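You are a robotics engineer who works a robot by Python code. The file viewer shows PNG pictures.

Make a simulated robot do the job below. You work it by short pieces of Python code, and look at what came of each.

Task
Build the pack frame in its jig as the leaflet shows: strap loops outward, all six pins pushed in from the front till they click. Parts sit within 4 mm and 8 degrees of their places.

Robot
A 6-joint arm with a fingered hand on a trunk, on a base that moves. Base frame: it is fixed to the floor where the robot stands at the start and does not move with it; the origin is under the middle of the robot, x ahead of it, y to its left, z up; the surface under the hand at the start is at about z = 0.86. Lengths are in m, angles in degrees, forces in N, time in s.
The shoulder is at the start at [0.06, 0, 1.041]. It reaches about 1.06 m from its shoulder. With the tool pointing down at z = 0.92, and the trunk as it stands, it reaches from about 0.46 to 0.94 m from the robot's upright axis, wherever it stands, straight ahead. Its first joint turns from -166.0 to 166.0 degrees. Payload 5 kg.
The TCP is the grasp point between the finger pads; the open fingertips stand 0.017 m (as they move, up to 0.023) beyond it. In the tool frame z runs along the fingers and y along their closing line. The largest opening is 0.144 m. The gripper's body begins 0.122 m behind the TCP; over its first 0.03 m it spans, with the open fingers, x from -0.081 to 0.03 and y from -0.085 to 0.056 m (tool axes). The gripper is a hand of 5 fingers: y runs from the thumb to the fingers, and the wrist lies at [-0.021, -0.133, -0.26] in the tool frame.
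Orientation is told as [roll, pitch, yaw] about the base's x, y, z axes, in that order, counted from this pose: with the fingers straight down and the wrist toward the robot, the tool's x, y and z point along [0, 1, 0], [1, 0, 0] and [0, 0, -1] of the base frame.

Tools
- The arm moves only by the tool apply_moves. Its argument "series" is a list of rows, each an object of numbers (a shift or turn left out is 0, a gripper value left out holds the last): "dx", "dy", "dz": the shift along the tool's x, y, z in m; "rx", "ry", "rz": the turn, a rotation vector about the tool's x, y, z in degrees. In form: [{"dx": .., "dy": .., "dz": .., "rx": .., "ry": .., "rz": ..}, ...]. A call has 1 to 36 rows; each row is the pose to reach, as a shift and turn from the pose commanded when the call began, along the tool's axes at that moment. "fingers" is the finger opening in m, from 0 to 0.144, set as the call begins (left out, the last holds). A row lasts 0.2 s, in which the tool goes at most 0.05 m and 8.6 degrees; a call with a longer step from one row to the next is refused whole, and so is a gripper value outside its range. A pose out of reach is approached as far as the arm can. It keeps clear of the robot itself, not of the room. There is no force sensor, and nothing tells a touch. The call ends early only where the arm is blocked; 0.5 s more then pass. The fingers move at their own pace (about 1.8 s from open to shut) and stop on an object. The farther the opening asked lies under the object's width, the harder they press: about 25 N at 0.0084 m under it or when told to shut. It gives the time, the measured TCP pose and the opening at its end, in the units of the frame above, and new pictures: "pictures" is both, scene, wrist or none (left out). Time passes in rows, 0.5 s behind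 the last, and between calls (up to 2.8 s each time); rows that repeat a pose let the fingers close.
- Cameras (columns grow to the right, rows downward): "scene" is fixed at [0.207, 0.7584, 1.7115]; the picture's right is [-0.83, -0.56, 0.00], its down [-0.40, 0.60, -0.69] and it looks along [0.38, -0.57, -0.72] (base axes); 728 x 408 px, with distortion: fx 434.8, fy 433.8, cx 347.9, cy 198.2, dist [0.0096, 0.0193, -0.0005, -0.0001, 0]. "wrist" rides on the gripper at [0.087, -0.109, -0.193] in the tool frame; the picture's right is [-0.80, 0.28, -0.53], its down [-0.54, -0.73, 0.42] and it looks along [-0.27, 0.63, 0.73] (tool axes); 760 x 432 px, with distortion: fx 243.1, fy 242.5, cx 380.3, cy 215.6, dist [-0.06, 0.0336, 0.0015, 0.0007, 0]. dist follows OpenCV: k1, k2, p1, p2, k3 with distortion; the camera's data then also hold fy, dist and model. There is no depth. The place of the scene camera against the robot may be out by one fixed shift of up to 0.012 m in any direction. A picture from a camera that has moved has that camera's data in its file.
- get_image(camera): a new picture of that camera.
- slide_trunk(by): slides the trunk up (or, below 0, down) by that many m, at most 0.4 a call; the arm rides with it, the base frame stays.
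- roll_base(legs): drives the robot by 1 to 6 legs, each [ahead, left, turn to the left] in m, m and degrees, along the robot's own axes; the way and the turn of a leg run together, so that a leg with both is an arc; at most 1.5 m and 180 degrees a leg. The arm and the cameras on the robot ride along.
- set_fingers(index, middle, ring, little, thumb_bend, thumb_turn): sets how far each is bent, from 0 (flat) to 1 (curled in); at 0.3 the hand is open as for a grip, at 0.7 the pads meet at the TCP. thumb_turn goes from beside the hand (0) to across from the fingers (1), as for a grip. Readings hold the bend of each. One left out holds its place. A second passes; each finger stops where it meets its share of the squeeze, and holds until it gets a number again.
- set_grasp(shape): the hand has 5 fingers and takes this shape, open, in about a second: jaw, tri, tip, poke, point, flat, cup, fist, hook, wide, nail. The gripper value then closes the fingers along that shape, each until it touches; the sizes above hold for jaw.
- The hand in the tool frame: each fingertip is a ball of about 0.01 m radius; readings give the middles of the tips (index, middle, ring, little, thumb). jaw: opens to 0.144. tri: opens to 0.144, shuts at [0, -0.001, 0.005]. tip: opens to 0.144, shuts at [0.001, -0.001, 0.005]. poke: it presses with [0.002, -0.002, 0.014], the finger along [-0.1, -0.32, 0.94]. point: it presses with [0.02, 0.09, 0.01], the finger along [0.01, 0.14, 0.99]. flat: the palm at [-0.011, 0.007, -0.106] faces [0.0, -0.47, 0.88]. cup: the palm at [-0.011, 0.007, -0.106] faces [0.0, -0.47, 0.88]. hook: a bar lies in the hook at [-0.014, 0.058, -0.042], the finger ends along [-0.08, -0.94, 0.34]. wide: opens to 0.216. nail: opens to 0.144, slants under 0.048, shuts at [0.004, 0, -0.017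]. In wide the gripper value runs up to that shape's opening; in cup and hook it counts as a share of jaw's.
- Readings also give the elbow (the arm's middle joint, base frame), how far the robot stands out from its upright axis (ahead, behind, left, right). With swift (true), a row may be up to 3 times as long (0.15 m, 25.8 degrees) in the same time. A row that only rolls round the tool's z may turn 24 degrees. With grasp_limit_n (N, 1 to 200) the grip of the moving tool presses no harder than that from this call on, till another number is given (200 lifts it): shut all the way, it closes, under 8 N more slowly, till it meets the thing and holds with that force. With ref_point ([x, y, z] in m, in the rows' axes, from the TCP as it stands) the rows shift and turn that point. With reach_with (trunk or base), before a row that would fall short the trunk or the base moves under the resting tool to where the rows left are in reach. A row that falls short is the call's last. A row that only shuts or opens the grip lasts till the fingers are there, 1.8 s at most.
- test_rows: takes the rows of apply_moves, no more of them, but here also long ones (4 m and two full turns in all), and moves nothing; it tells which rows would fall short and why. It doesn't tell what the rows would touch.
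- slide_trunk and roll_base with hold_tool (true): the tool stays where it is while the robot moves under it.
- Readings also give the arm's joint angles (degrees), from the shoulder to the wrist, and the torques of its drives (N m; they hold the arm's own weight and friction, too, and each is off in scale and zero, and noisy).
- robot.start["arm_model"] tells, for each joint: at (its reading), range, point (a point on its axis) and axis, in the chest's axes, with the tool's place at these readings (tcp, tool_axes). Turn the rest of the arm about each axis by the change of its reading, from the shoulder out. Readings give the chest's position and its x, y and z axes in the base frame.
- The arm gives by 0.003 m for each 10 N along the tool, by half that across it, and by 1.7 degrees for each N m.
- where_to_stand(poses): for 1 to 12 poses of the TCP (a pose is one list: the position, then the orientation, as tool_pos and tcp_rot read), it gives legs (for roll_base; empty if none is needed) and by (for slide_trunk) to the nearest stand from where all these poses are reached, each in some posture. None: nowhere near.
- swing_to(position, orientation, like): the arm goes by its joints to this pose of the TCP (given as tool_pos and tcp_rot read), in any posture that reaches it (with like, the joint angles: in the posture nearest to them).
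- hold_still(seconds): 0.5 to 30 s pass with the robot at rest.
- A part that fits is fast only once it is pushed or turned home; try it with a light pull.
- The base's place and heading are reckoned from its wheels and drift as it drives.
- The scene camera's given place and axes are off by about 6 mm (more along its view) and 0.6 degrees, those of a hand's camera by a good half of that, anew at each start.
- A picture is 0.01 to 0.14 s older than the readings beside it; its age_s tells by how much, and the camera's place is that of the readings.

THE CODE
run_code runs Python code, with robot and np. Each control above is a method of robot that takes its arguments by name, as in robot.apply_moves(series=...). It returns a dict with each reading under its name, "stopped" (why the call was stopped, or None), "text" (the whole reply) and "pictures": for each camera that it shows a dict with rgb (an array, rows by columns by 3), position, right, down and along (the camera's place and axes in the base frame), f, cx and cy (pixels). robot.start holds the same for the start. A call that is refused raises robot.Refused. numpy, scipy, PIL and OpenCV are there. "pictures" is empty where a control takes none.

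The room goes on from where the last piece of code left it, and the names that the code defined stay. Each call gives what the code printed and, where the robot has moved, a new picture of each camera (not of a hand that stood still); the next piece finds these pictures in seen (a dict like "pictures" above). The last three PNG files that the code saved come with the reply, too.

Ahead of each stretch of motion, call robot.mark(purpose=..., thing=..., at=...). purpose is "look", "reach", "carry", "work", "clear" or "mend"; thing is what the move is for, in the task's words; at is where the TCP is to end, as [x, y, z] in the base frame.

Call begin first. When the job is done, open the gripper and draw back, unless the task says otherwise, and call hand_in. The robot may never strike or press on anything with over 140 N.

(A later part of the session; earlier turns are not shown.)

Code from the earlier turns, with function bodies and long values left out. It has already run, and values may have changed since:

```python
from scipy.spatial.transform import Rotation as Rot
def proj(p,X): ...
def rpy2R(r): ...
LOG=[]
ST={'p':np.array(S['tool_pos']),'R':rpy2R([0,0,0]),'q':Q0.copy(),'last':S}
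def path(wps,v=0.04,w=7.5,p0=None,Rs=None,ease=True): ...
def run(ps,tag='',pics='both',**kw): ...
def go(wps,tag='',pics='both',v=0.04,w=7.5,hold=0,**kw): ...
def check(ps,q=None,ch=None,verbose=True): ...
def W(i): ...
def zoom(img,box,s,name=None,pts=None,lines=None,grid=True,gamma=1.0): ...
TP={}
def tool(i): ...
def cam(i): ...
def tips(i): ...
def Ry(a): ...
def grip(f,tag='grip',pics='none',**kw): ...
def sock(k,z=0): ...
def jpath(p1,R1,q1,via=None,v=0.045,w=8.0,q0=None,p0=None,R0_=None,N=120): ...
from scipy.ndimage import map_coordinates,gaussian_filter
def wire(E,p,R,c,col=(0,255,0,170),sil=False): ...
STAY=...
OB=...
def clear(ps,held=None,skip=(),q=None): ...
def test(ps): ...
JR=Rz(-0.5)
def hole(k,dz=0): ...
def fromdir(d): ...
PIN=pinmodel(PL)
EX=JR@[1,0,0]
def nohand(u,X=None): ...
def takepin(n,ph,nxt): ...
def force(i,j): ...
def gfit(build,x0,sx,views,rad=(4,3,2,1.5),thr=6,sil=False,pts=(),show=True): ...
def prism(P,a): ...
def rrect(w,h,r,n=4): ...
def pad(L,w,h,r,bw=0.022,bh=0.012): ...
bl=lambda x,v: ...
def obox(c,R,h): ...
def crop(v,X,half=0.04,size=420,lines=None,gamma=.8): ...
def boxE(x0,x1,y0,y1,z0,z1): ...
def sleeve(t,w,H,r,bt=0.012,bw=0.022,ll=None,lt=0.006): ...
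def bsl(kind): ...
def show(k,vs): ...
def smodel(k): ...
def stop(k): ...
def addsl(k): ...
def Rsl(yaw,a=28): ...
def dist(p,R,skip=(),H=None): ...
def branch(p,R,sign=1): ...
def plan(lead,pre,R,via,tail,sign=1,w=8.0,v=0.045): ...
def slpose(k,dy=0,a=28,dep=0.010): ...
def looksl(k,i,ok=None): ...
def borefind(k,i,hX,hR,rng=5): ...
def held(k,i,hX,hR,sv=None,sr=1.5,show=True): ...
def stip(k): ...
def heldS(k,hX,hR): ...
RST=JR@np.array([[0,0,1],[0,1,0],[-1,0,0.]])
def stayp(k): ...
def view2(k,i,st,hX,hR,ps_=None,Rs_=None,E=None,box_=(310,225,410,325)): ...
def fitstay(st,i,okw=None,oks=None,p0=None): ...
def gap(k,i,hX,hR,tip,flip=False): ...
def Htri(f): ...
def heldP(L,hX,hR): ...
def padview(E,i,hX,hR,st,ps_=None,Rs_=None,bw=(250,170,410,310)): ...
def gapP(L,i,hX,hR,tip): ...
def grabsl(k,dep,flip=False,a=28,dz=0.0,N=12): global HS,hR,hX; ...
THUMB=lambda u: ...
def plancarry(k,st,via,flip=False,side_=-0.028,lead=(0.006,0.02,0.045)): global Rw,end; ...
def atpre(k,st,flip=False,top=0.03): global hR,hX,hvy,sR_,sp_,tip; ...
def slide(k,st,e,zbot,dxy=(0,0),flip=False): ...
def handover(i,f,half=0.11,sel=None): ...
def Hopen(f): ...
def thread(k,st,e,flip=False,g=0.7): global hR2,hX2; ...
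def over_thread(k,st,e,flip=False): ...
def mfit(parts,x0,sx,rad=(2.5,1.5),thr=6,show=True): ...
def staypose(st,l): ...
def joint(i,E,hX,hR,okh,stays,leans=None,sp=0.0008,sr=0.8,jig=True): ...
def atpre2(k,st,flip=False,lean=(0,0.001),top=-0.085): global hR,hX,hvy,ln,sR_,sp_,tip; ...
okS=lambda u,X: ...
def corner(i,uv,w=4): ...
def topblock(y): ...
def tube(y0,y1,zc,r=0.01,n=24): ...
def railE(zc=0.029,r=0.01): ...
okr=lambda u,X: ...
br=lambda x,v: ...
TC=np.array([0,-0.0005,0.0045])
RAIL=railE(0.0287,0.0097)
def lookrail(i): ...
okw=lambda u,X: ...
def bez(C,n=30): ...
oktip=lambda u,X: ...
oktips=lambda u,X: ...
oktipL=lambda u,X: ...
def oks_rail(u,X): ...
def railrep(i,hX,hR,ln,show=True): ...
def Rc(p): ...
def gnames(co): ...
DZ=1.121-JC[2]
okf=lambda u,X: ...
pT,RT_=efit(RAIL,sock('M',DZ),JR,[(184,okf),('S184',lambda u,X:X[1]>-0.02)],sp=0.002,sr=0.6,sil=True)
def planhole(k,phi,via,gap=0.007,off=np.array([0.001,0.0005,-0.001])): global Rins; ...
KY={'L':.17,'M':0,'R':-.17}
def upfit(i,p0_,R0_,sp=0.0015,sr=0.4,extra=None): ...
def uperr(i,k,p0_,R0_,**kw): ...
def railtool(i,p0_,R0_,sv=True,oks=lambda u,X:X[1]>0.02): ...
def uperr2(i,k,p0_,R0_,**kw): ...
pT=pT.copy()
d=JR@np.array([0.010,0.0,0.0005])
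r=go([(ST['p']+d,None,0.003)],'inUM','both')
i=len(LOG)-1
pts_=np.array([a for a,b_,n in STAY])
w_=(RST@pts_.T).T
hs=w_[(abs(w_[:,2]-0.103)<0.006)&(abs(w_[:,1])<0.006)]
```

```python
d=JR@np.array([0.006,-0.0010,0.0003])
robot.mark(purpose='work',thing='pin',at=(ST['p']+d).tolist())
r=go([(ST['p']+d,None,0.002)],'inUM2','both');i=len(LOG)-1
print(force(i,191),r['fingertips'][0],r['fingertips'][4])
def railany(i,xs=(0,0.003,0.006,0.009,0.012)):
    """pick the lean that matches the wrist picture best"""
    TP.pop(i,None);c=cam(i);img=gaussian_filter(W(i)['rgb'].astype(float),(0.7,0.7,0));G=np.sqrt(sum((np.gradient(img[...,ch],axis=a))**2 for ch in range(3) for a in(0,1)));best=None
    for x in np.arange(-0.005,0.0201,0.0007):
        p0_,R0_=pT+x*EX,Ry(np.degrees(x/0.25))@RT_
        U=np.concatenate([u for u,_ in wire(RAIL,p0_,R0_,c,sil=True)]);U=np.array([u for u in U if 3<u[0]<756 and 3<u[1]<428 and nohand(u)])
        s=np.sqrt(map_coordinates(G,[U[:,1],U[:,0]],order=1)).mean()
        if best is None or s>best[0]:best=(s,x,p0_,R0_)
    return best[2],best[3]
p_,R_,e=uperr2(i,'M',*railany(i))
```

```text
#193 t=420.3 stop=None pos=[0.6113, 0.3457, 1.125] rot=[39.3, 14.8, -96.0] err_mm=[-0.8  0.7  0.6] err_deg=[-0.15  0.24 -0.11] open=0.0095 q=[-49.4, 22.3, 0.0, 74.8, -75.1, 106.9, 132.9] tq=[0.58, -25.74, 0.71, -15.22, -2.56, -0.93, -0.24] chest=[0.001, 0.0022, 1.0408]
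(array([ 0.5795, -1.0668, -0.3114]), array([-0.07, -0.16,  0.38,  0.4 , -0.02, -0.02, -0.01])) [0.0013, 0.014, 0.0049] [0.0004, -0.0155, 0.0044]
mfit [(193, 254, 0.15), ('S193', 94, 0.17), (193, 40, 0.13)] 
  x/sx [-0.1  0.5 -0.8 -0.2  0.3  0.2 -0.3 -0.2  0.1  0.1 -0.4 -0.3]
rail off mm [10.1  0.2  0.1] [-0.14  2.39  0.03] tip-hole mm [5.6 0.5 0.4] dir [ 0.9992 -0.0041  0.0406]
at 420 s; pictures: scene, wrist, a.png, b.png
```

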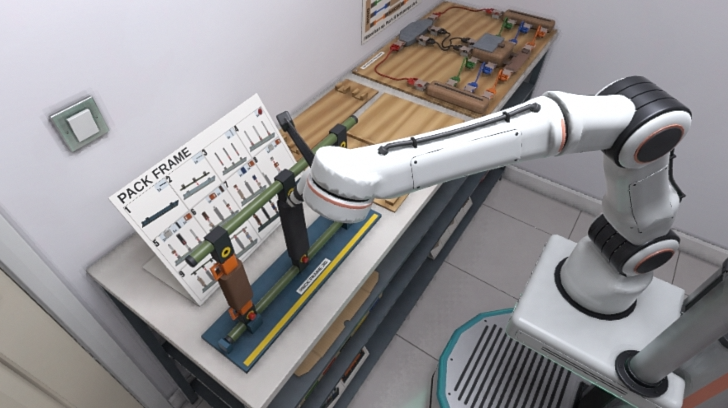

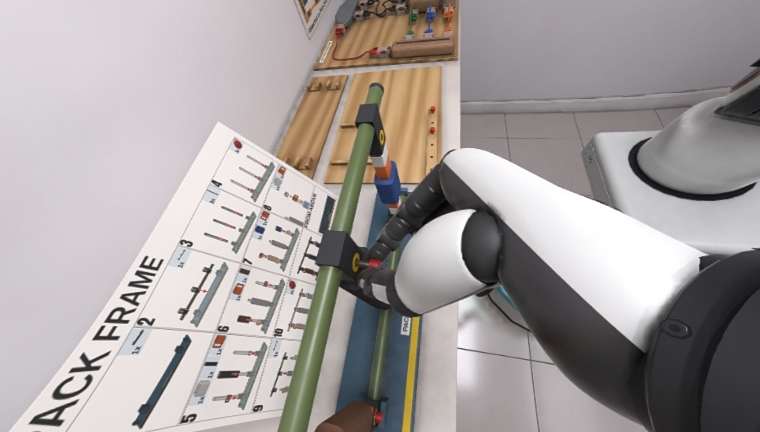

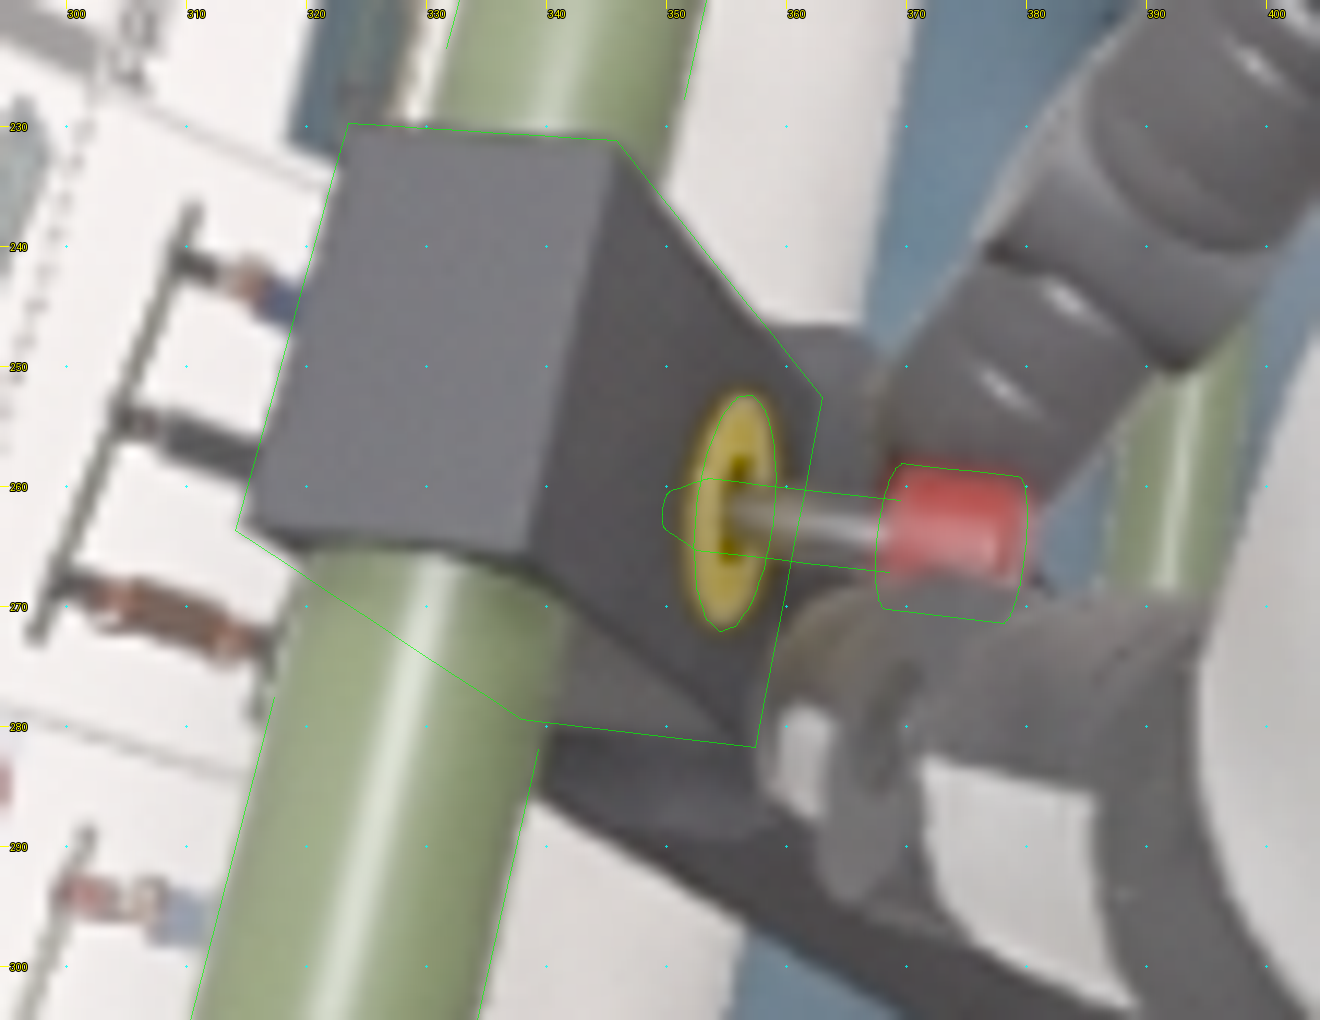

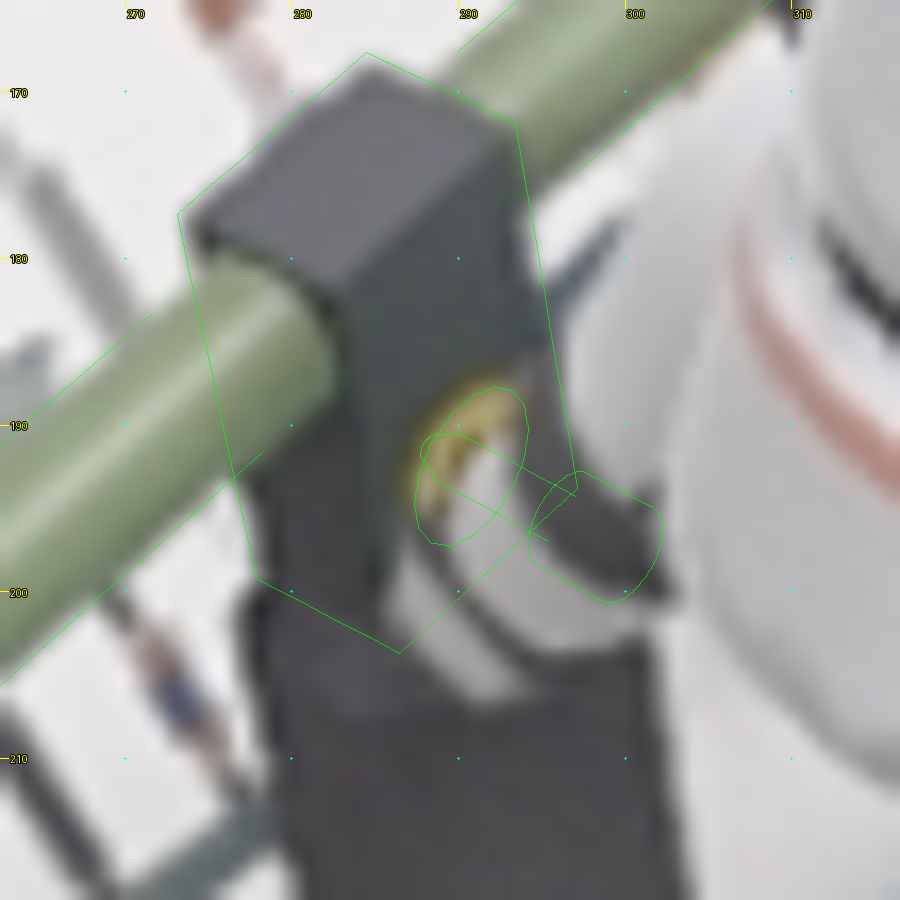

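```python
for a_,b_ in((62,61),(63,61),(76,75),(77,75),(92,91),(93,91),(81,80),(82,80),(68,67),(97,96)):print(LOG[a_]['tag'],force(a_,b_)[0].round(1),(np.array(LOG[a_]['cmd'][0])-LOG[b_]['cmd'][0]).round(4))
d=JR@np.array([0.0,0,0.0013])
robot.mark(purpose='work',thing='pin',at=(ST['p']+d).tolist())
r=run([(ST['p']+d,ST['R'])],'inUM3','both');i=len(LOG)-1
print(force(i,191),r['fingertips'][0],r['fingertips'][4])
p_,R_,e=uperr2(i,'M',*railany(i))
```

```text
inPL [ 8.4  2.4 -2.6] [ 0.015  -0.0005 -0.0017]
inPL2 [13.7  1.3 -6.3] [ 0.018  -0.0011 -0.0031]
inPM [1.3 0.3 0.9] [ 0.0095 -0.0008 -0.001 ]
inPM2 [ 1.7 -0.4  0.9] [ 0.0115 -0.0003 -0.0002]
inPR [ 2.5 -0.2  0.5] [0.0105 0.0007 0.0012]
inPR2 [ 4.6 -0.4 -1.3] [0.013  0.0003 0.001 ]
pushPM [ 8.8  5.9 -2.7] [ 0.0185 -0.0007  0.0006]
pushPM2 [21.2  8.3 -2.8] [ 0.0245  0.0028 -0.0009]
pushPL [14.1  2.2 -2.3] [ 0.0238 -0.0004  0.0032]
pushPR [17.3  2.3 -0.9] [0.0255 0.0008 0.0003]
#194 t=420.7 stop=None pos=[0.611, 0.3434, 1.1266] rot=[39.5, 14.8, -96.0] err_mm=[-1.1 -1.6  0.9] err_deg=[-0.17  0.05 -0.16] open=0.0095 q=[-49.4, 22.1, 0.0, 74.8, -75.1, 106.9, 132.8] tq=[0.29, -26.18, 0.51, -14.79, -2.41, -0.84, -0.29] chest=[0.0009, 0.0021, 1.0408]
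(array([-0.1876, -0.9695, -0.2724]), array([-0.1 ,  0.21,  0.58,  0.05, -0.03,  0.02,  0.01])) [0.0013, 0.014, 0.0049] [0.0004, -0.0155, 0.0044]
mfit [(194, 255, 0.17), ('S194', 94, 0.15), (194, 39, 0.15)] 
  x/sx [-0.8  0.7 -1.3 -0.2  0.3  0.3 -0.6 -0.4  0.1  0.  -0.2 -0.2]
rail off mm [10.2  0.1  0.1] [-0.15  2.64  0.04] tip-hole mm [5.3 0.1 1.8] dir [ 0.9989 -0.0033  0.0466]
at 421 s; pictures: scene, wrist, a.png, b.png
```

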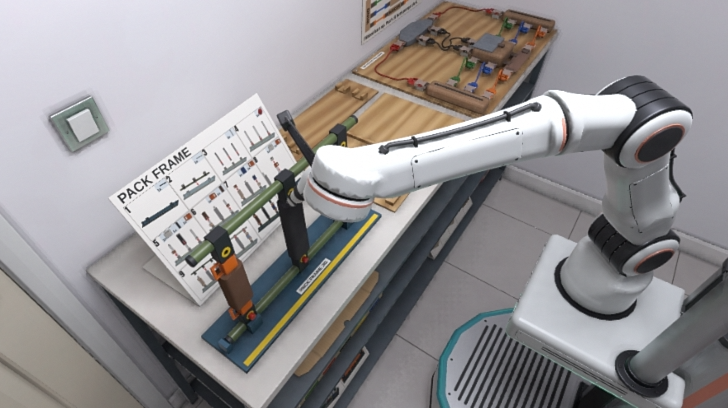

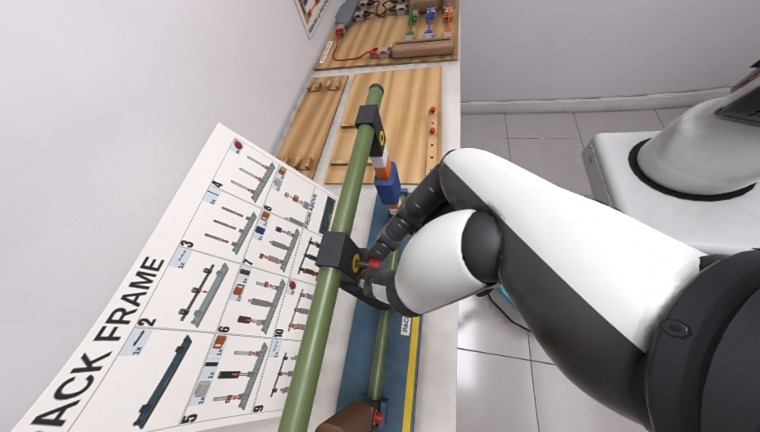

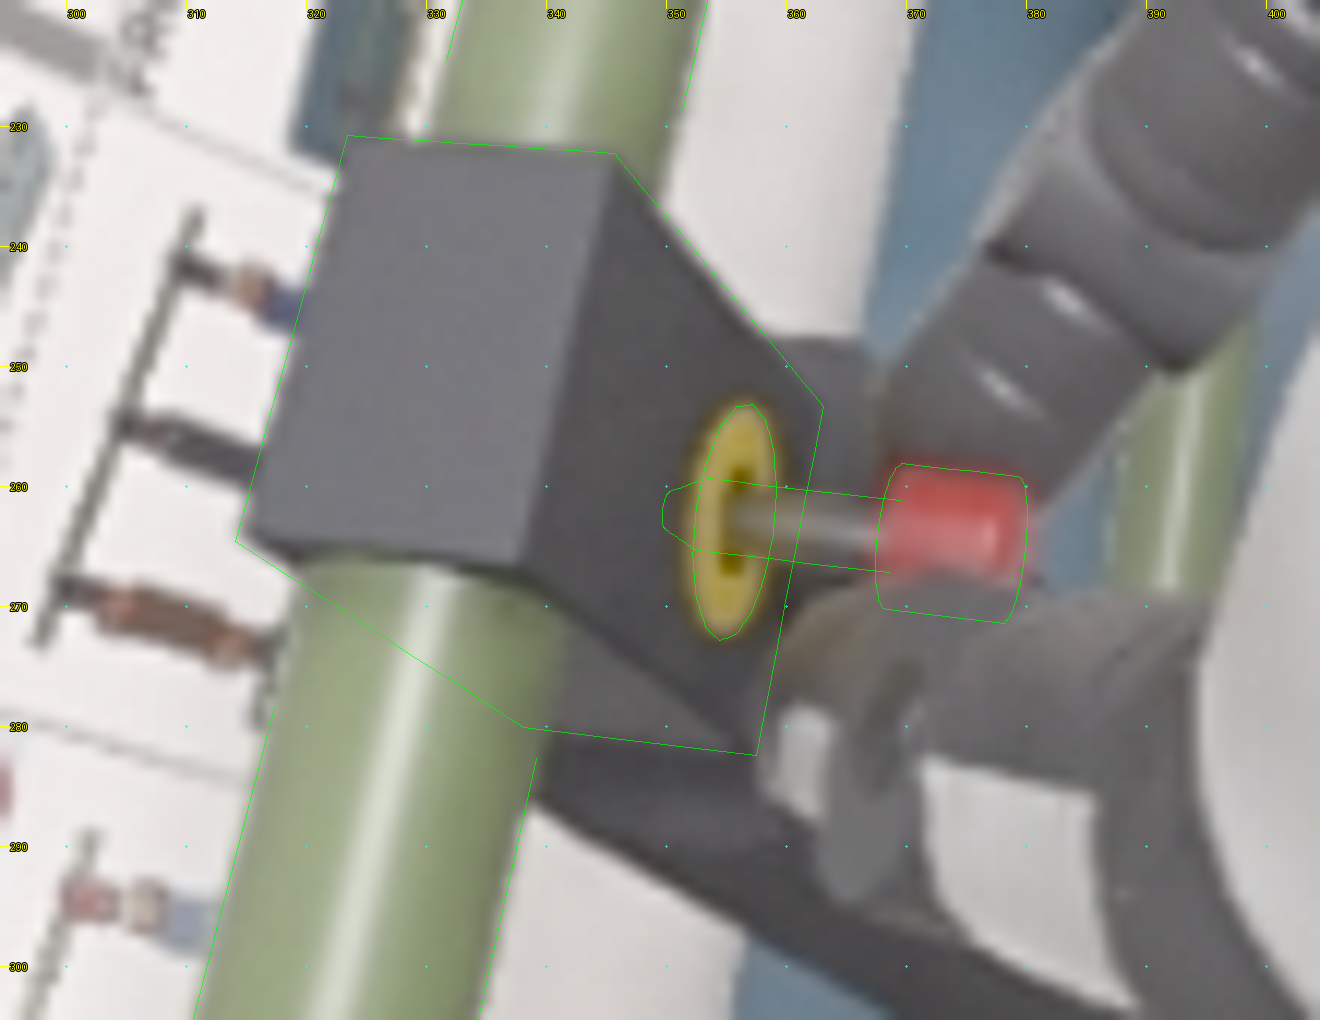

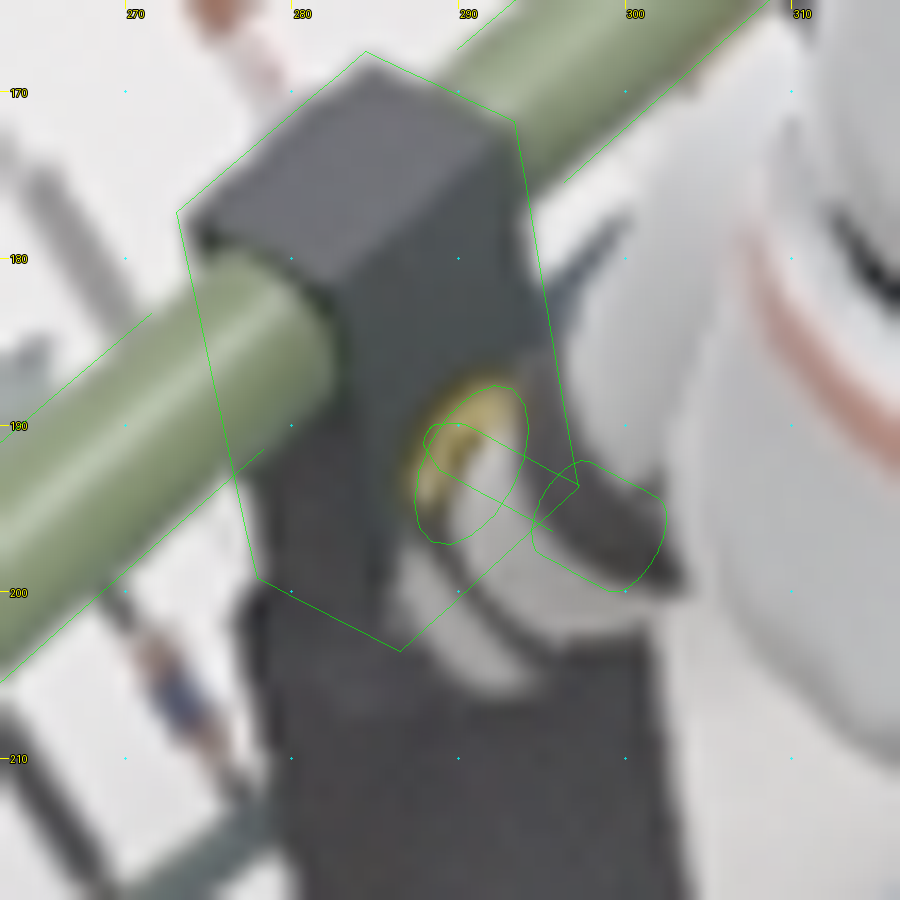

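```python
d=JR@np.array([0.0045,0.0002,-0.0006])
robot.mark(purpose='work',thing='pin',at=(ST['p']+d).tolist())
r=go([(ST['p']+d,None,0.002)],'inUM4','both');i=len(LOG)-1
print(force(i,191),r['fingertips'][0],r['fingertips'][4])
p_,R_,e=uperr2(i,'M',*railany(i))
```

```text
#195 t=421.8 stop=None pos=[0.6151, 0.3445, 1.1254] rot=[39.3, 14.8, -96.1] err_mm=[-1.5 -0.6  0.3] err_deg=[-0.15  0.24 -0.21] open=0.0095 q=[-49.1, 22.7, 0.0, 74.1, -75.1, 106.9, 132.5] tq=[0.51, -26.26, 0.9, -15.37, -2.71, -1.2, -0.22] chest=[0.0009, 0.0022, 1.0408]
(array([ 1.2531, -0.51  ,  0.2233]), array([-0.08,  0.1 ,  0.19,  0.11, -0.02,  0.01, -0.01])) [0.0013, 0.014, 0.0049] [0.0004, -0.0155, 0.0044]
mfit [(195, 248, 0.14), ('S195', 90, 0.19), (195, 40, 0.14)] 
  x/sx [-0.3  0.5 -1.  -0.2  0.   0.1 -0.3 -0.6  0.2  0.2 -0.2 -0.5]
rail off mm [13.1  0.   0.1] [-0.14  3.13 -0.01] tip-hole mm [6.4 0.5 0.8] dir [ 0.9985 -0.0042  0.0539]
at 422 s; pictures: scene, wrist, a.png, b.png
```

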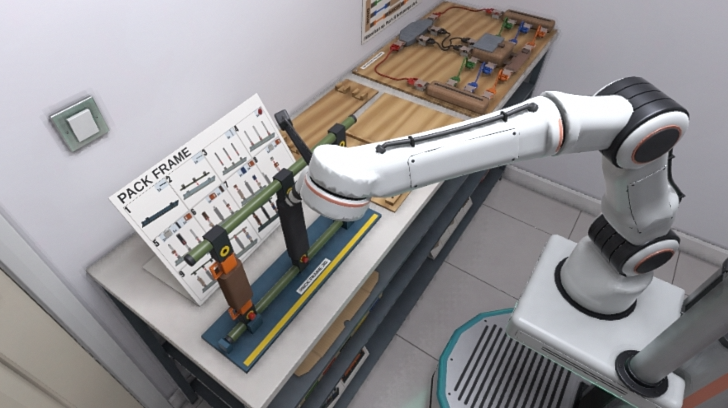

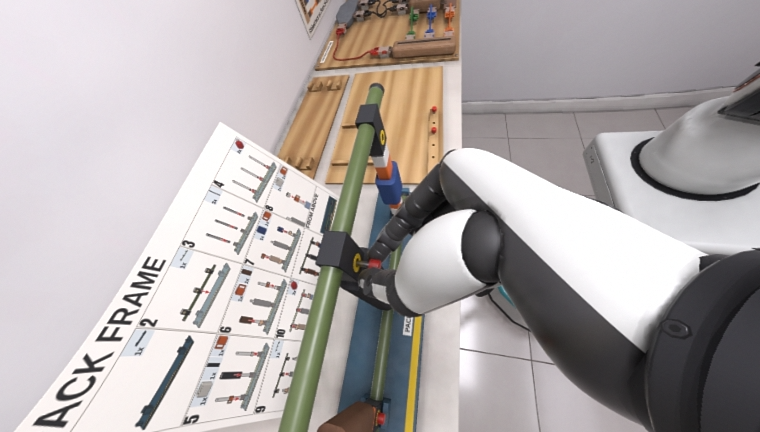

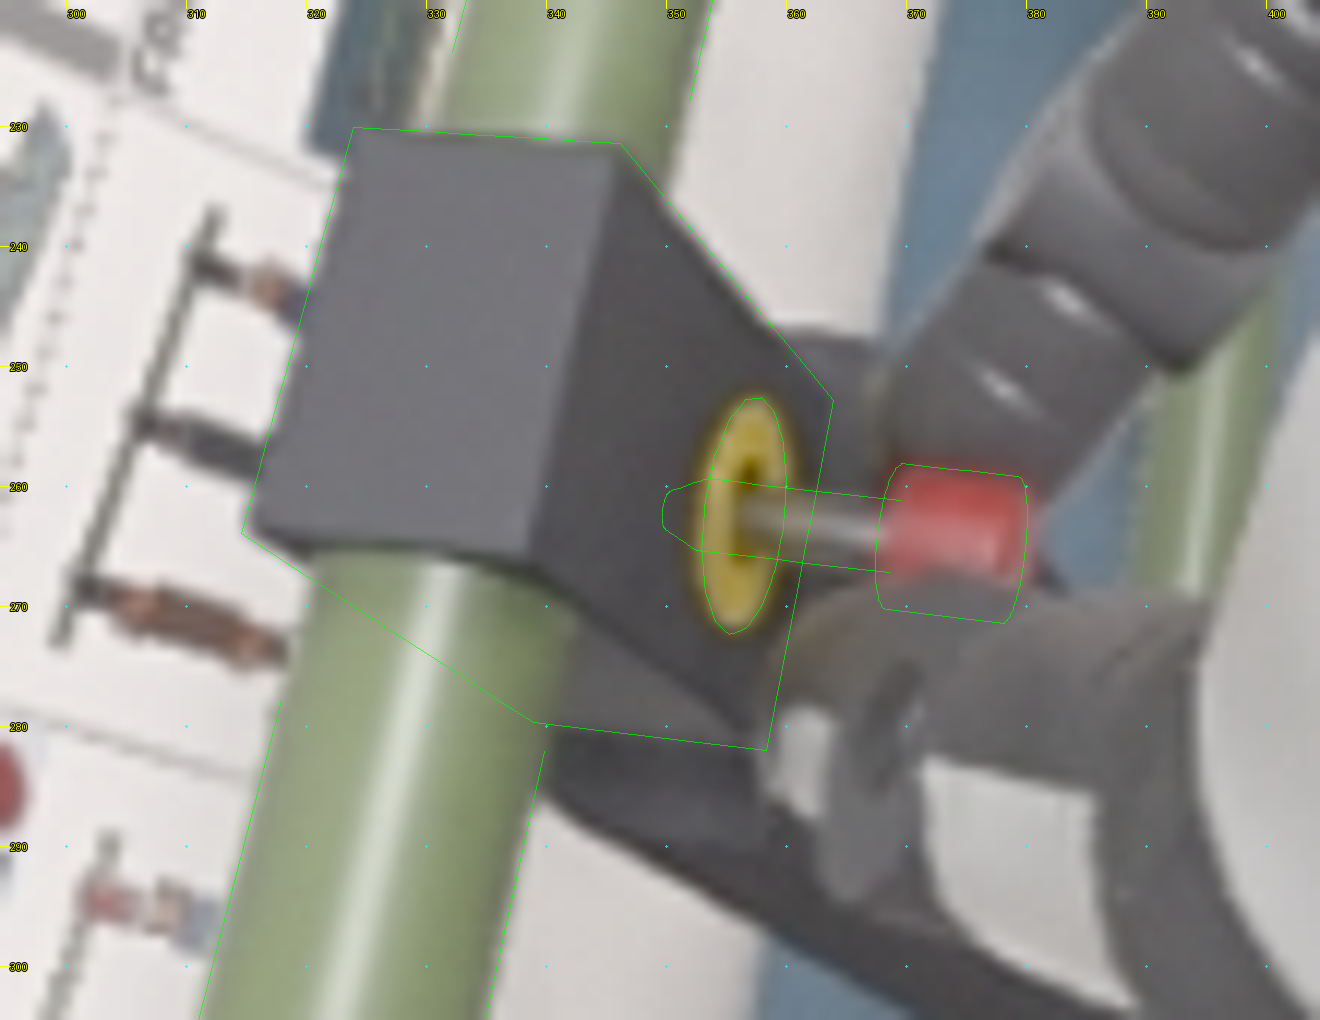

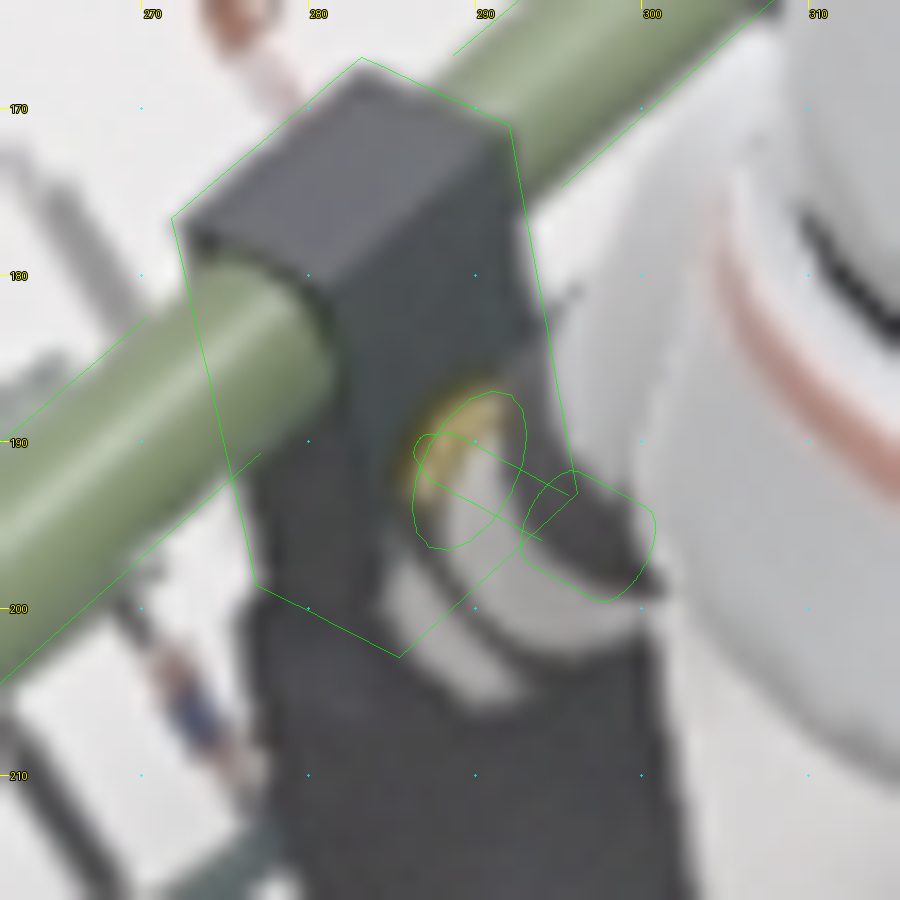

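```python
d=JR@np.array([0.0045,-0.0002,-0.0002])
robot.mark(purpose='work',thing='pin',at=(ST['p']+d).tolist())
r=go([(ST['p']+d,None,0.002)],'inUM5','both');i=len(LOG)-1
print(force(i,191),r['fingertips'][0],r['fingertips'][4])
p_,R_,e=uperr2(i,'M',*railany(i))
```

```text
#196 t=423.0 stop=None pos=[0.6189, 0.3452, 1.1262] rot=[39.3, 14.8, -96.2] err_mm=[-2.2  0.3  1.3] err_deg=[-0.15  0.24 -0.31] open=0.0095 q=[-48.8, 23.3, 0.0, 73.3, -75.1, 107.0, 132.1] tq=[0.81, -25.5, 0.89, -15.5, -2.98, -1.54, -0.16] chest=[0.0007, 0.0021, 1.0408]
(array([ 3.1896, -0.1606, -0.155 ]), array([ 0.09, -0.29,  0.2 ,  0.07,  0.03, -0.03, -0.04])) [0.0013, 0.014, 0.0049] [0.0004, -0.0155, 0.0044]
mfit [(196, 248, 0.13), ('S196', 90, 0.18), (196, 40, 0.15)] 
  x/sx [ 0.1  0.2 -0.7 -0.3 -0.1  0.4 -0.  -0.   0.1  0.1  0.1 -0.6]
rail off mm [13.6  0.4  0.1] [-0.15  3.25 -0.02] tip-hole mm [9.7 0.5 1.4] dir [ 0.9984 -0.0048  0.0561]
at 423 s; pictures: scene, wrist, a.png, b.png
```

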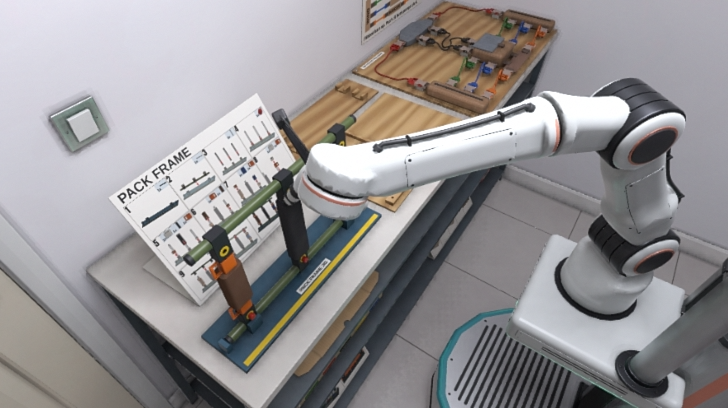

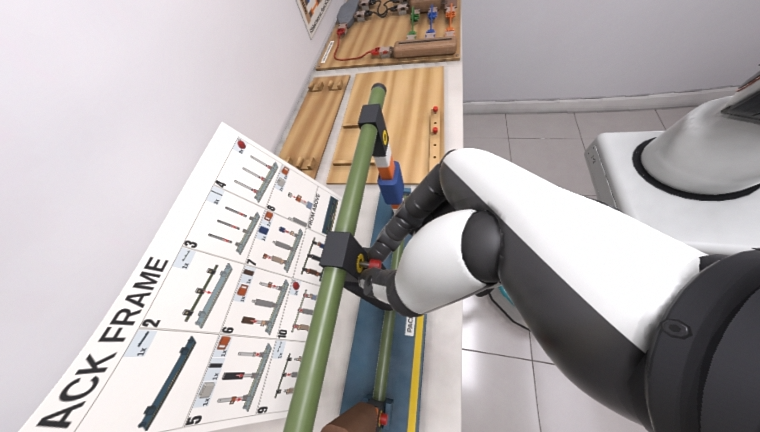

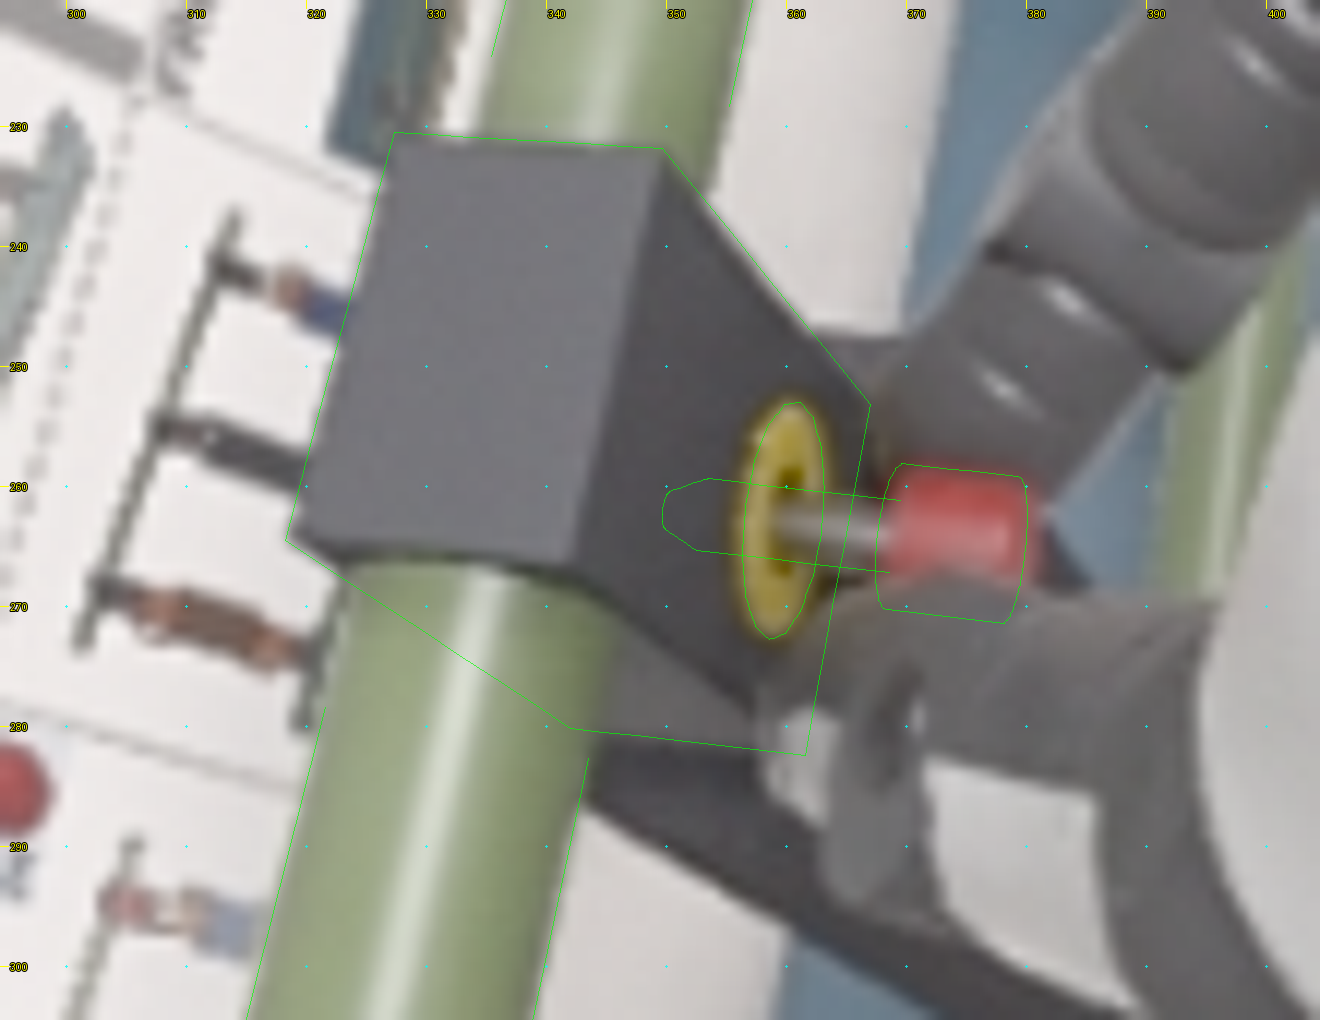

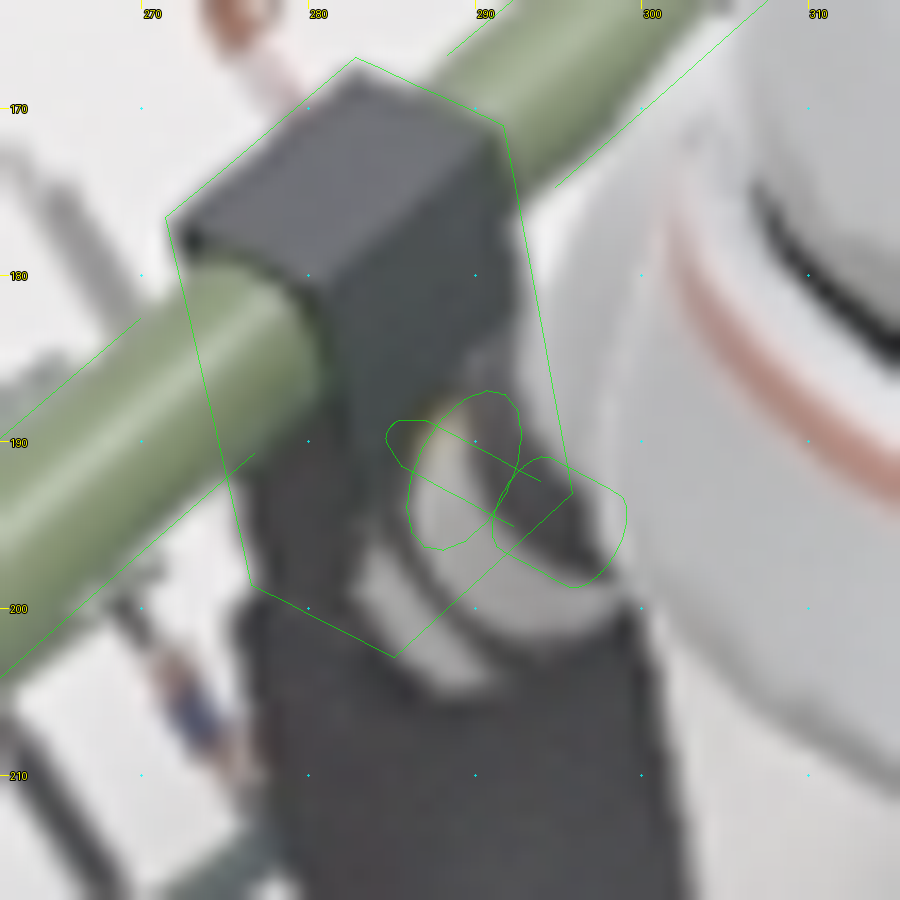

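```python
def pinob(k,out=0.0199):
    return obox(hole(k,DZ)-EX*out/2,JR,[out/2,0.006,0.006])
def plansq(k,back,fo=0.064,cx=-0.008,zpre=0.05):
    p0,R0=ST['p'].copy(),ST['R'].copy();p1=p0-back*EX
    lead=[(p1-EX*d_,R0) for d_ in(0.002,0.012,0.026)]
    Rs=JR@rpy2R([0,0,0]);gp=sock(k,DZ)+cx*EX+[0,0,0.0015]-Rs@TC;pre=gp+[0,0,0.068]
    q0=check(lead,verbose=False)[0][-1]
    ps,qq=jpath(pre,Rs,branch(pre,Rs,1),via=[lead[-1][0]+[-0.025,0,0.03],pre+[-0.045,0,0.012]],w=8.3,q0=q0,p0=lead[-1][0],R0_=R0)
    return p1,lead,ps,gp,Rs
OB['upM']=pinob('M')
p1,lead,ps,gp,Rs=plansq('M',0.0145)
HS=Hopen(0.03);clear(lead)
HS=Hopen(0.064);qs=clear(lead[-1:]+ps);print(qs.round()[::3]);test(lead+ps)
dn=path([(gp,Rs,0.02)],p0=ps[-1][0],Rs=Rs);clear(dn,q=qs[-1])
print(np.array([p for p,R in ps]).round(3))
```

```text
rows 3 ikerr 0.0 qend [-52.  19.   0.  80. -75. 107. 136.] maxstep 2.0 clear(d,row,sphere) {'stayM': (0.013, 0, 5), 'padM': (0.004, 0, 5), 'railT': (0.006, 0, 5), 'upM': (0.006, 0, 0)}
rows 16 ikerr 0.0 qend [-37.  16.   0.  67. -46.  80.  18.] maxstep 9.0 clear(d,row,sphere) {'stayM': (0.026, 8, 5), 'padM': (0.028, 0, 5), 'railT': (0.004, 9, 5), 'upM': (0.024, 5, 5)}
[[-52.  19.   0.  80. -75. 107. 136.]
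 [-50.  14.   0.  81. -70. 102. 115.]
 [-46.  11.   0.  80. -64.  96.  89.]
 [-42.  11.   0.  76. -57.  90.  63.]
 [-39.  13.   0.  71. -51.  84.  38.]
 [-37.  16.   0.  67. -46.  80.  18.]]
every row is in reach
rows 5 ikerr 0.0 qend [-37.  15.   0.  79. -44.  68.  26.] maxstep 3.0 clear(d,row,sphere) {'stayM': (0.018, 4, 0), 'padM': (0.014, 4, 5), 'railT': (0.001, 4, 27), 'upM': (0.009, 4, 1)}
[[0.578 0.345 1.128]
 [0.575 0.345 1.135]
 [0.572 0.345 1.142]
 [0.571 0.345 1.15 ]
 [0.571 0.345 1.158]
 [0.573 0.345 1.165]
 [0.576 0.345 1.173]
 [0.58  0.344 1.179]
 [0.585 0.344 1.185]
 [0.591 0.344 1.19 ]
 [0.598 0.344 1.194]
 [0.606 0.344 1.196]
 [0.614 0.344 1.197]
 [0.623 0.344 1.196]
 [0.627 0.344 1.195]]
at 423 s; pictures: scene, wrist
```

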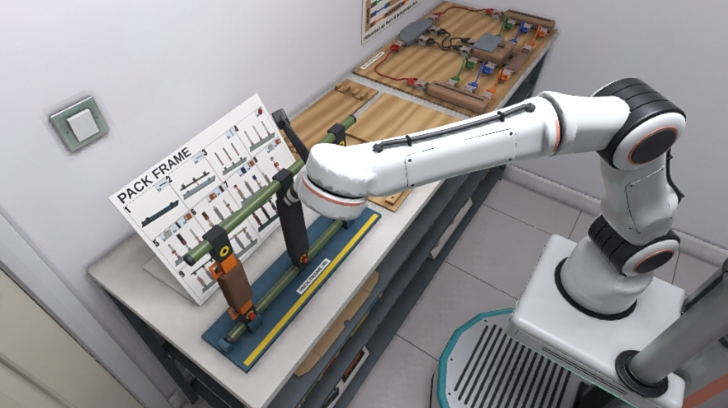

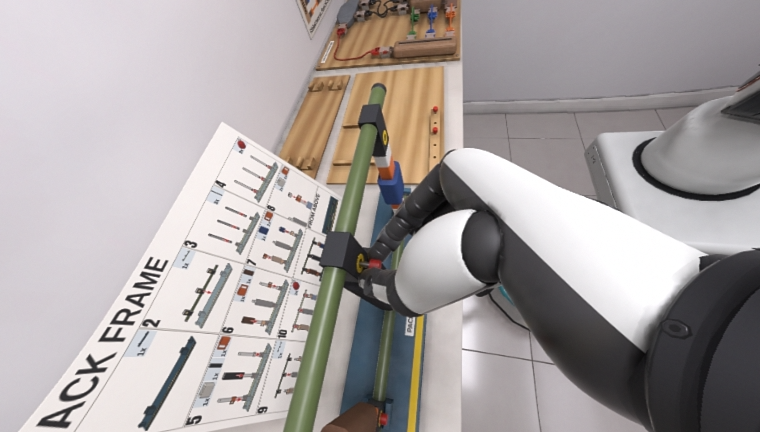

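```python
for j in(67,68,80,81,82,96,97):print(j,LOG[j]['tag'],LOG[j]['r']['fingertips'][0],LOG[j]['r']['fingertips'][4],LOG[j]['r']['opening'])
pin_in=ST['p'].copy();Rin=ST['R'].copy()
robot.mark(purpose='clear',thing='pin',at=(pin_in-0.037*EX).tolist())
r=run([(pin_in-0.002*EX,Rin)]*2+[(pin_in-d_*EX+[0,0,-0.001],Rin) for d_ in(0.005,0.010,0.016,0.024,0.032,0.037)],'behindUM','both',fingers=0.022);i=len(LOG)-1
print(r['fingertips'][0],r['fingertips'][4])
def pinseat(i,k,p0_=None,R0_=None,out=0.0098,**kw):
    if p0_ is None:p0_,R0_=railany(i)
    p_,R_=railtool(i,p0_,R0_,**kw);t,R=tool(i);h=p_+R_@[-0.011,KY[k],0];T=np.array(tips(i));g=(T[0]+T[4])/2
    print('rail off mm',(JR.T@(p_-sock('M',DZ))*1e3).round(1),Rot.from_matrix(JR.T@R_).as_euler('xyz',degrees=True).round(2),'tips mid - hole mm',(R_.T@(g-h)*1e3).round(1))
    u=proj(cam(i),h);ax_=R_[:,0]
    zoom(W(i)['rgb'],(int(u[0])-40,int(u[1])-35,int(u[0])+50,int(u[1])+35),14,'a.png',gamma=.6,lines=wire(PIN,h-out*ax_,fromdir(ax_),cam(i),sil=True)+wire(RAIL,p_,R_,cam(i),sil=True))
    return p_,R_,R_.T@(g-h)
p_,R_,e=pinseat(i,'M',out=0.0199)
```

```text
67 closePL [0.0032, 0.008, 0.0062] [-0.0008, -0.0069, 0.0044] 0.0002
68 pushPL [0.0018, 0.0077, 0.0061] [-0.0011, -0.0073, 0.0035] 0.0002
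80 closePM [0.0023, 0.0079, 0.0065] [-0.0001, -0.0074, 0.0034] 0.0
81 pushPM [0.0048, 0.0013, 0.0041] [-0.0098, 0.0017, 0.0] 0.0
82 pushPM2 [0.004, -0.0008, 0.0041] [-0.0116, 0.0027, -0.001] 0.0
96 closePR [0.002, 0.0079, 0.0059] [0.0002, -0.0101, 0.0043] 0.0
97 pushPR [0.0024, 0.0045, 0.0056] [-0.0012, -0.0128, 0.0046] 0.0
#197 t=424.9 stop=None pos=[0.5834, 0.3448, 1.125] rot=[39.6, 14.9, -96.0] err_mm=[-0.7 -0.4  1.1] err_deg=[-0.09 -0.06 -0.18] open=0.0229 q=[-51.6, 19.0, 0.0, 79.4, -75.1, 107.3, 135.3] tq=[0.36, -24.17, 0.58, -15.21, -2.4, -0.81, -0.27] chest=[0.0009, 0.0021, 1.0408]
[0.0013, 0.0207, 0.006] [0.0008, -0.022, 0.0041]
mfit [(197, 275, 0.14), ('S197', 96, 0.18), (197, 41, 0.17)] 
  x/sx [-0.1  0.4 -0.7 -0.3  0.2  0.2 -0.1  0.1  0.1  0.1 -0.  -0.4]
rail off mm [0.1 0.4 0.1] [-0.12  0.16  0.01] tips mid - hole mm [-36.4   0.8  -0.2]
at 425 s; pictures: scene, wrist, a.png
```

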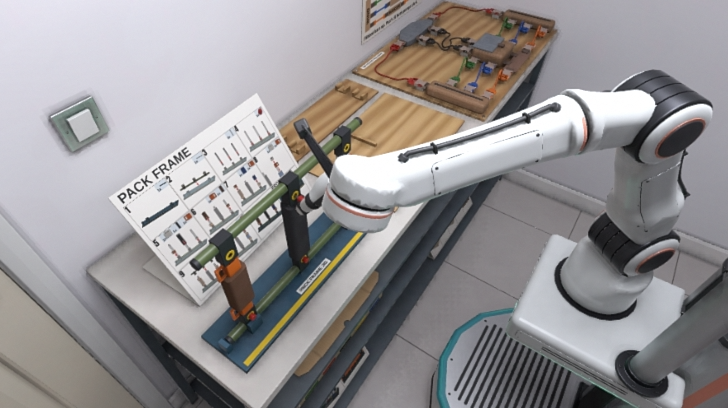

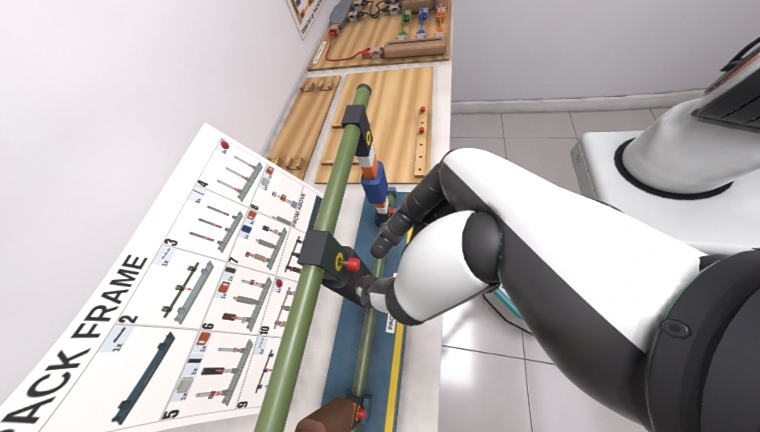

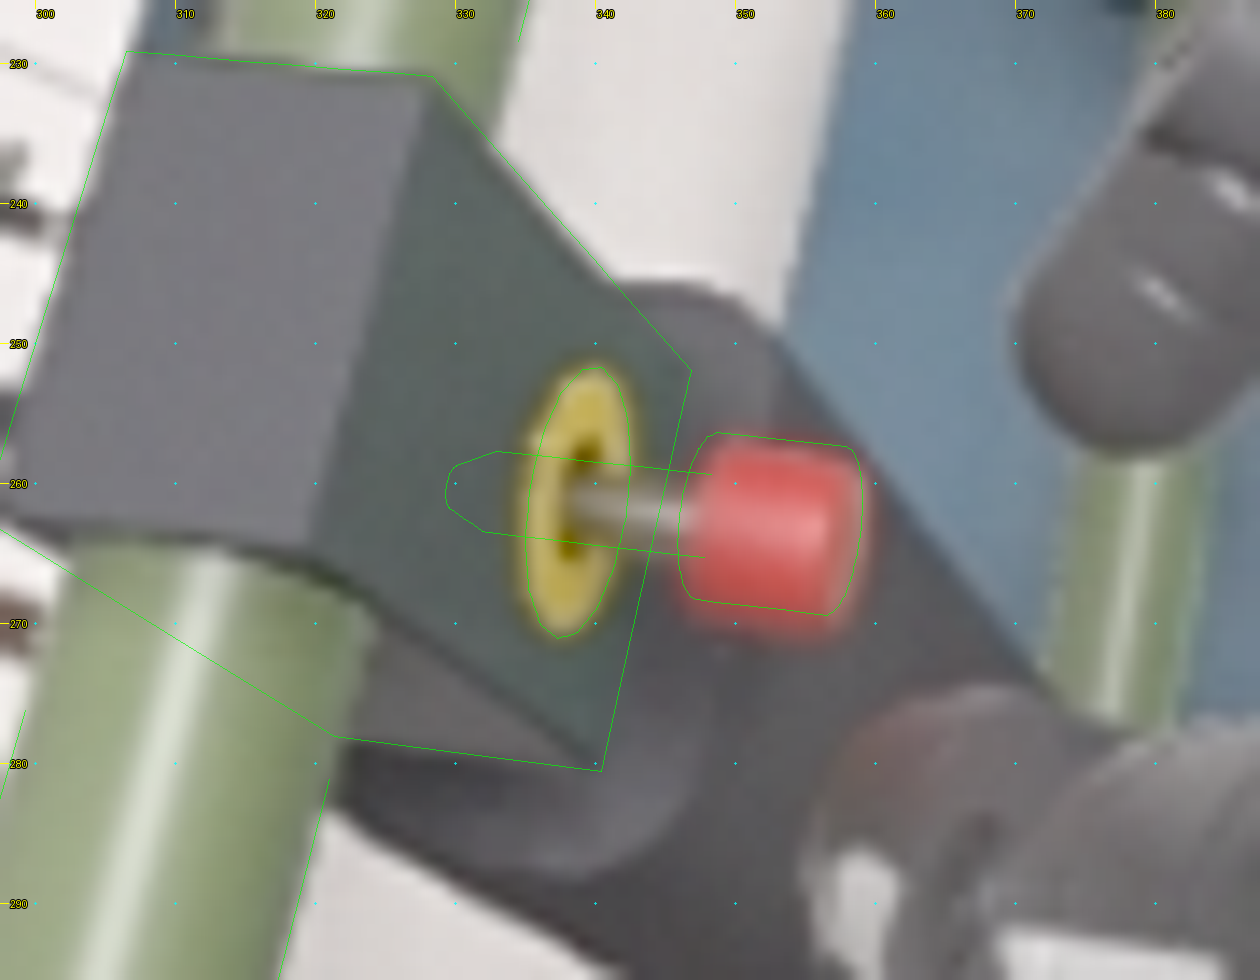

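```python
p0=ST['p'].copy();R0c=ST['R'].copy()
d=JR@np.array([0.033,-0.0008,0.0008])
robot.mark(purpose='work',thing='pin',at=(p0+d).tolist())
r=grip(0.0,'closeUM',grasp_limit_n=12);j0=len(LOG)-1
r=go([(p0+d*0.55,None,0.007),(p0+d,None,0.004)],'pushUM','both');i=len(LOG)-1
print(force(i,191),r['fingertips'][0],r['fingertips'][4])
p_,R_,e=pinseat(i,'M')
```

```text
#198 t=426.4 stop=None pos=[0.5836, 0.3448, 1.1246] rot=[39.4, 14.9, -96.0] err_mm=[-0.5 -0.4  0.7] err_deg=[-0.07  0.14 -0.13] open=0.0 q=[-51.5, 19.1, 0.0, 79.3, -75.1, 107.4, 135.2] tq=[0.07, -24.88, 0.41, -15.17, -2.48, -0.79, -0.29] chest=[0.0009, 0.0021, 1.0408]
   tips [0.0019, 0.0057, 0.0055] [-0.0122, -0.0047, -0.0695] [-0.0002, -0.0102, 0.0042]
#199 t=428.3 stop=None pos=[0.6134, 0.3443, 1.1258] rot=[39.2, 14.9, -96.1] err_mm=[-3.7  0.2  1.1] err_deg=[-0.05  0.33 -0.18] open=0.0 q=[-49.1, 22.5, 0.0, 74.3, -75.0, 107.0, 132.4] tq=[2.03, -25.51, 0.54, -15.5, -3.29, -2.29, -0.1] chest=[-0.0007, 0.001, 1.0417]
(array([ 6.896 ,  0.4021, -1.1263]), array([-0.17,  0.56,  0.55, -0.14, -0.05,  0.05, -0.05])) [0.0019, 0.0057, 0.0055] [0.0, -0.0092, 0.0037]
mfit [(199, 267, 0.15), ('S199', 91, 0.13), (199, 39, 0.12)] 
  x/sx [ 0.   0.5 -0.7 -0.4  0.1  0.5 -0.2  0.5 -0.  -0.1  0.1 -0.4]
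rail off mm [17.5  0.7  0.1] [-0.16  4.23  0.01] tips mid - hole mm [-24.5   1.3  -0.7]
at 428 s; pictures: scene, wrist, a.png
```

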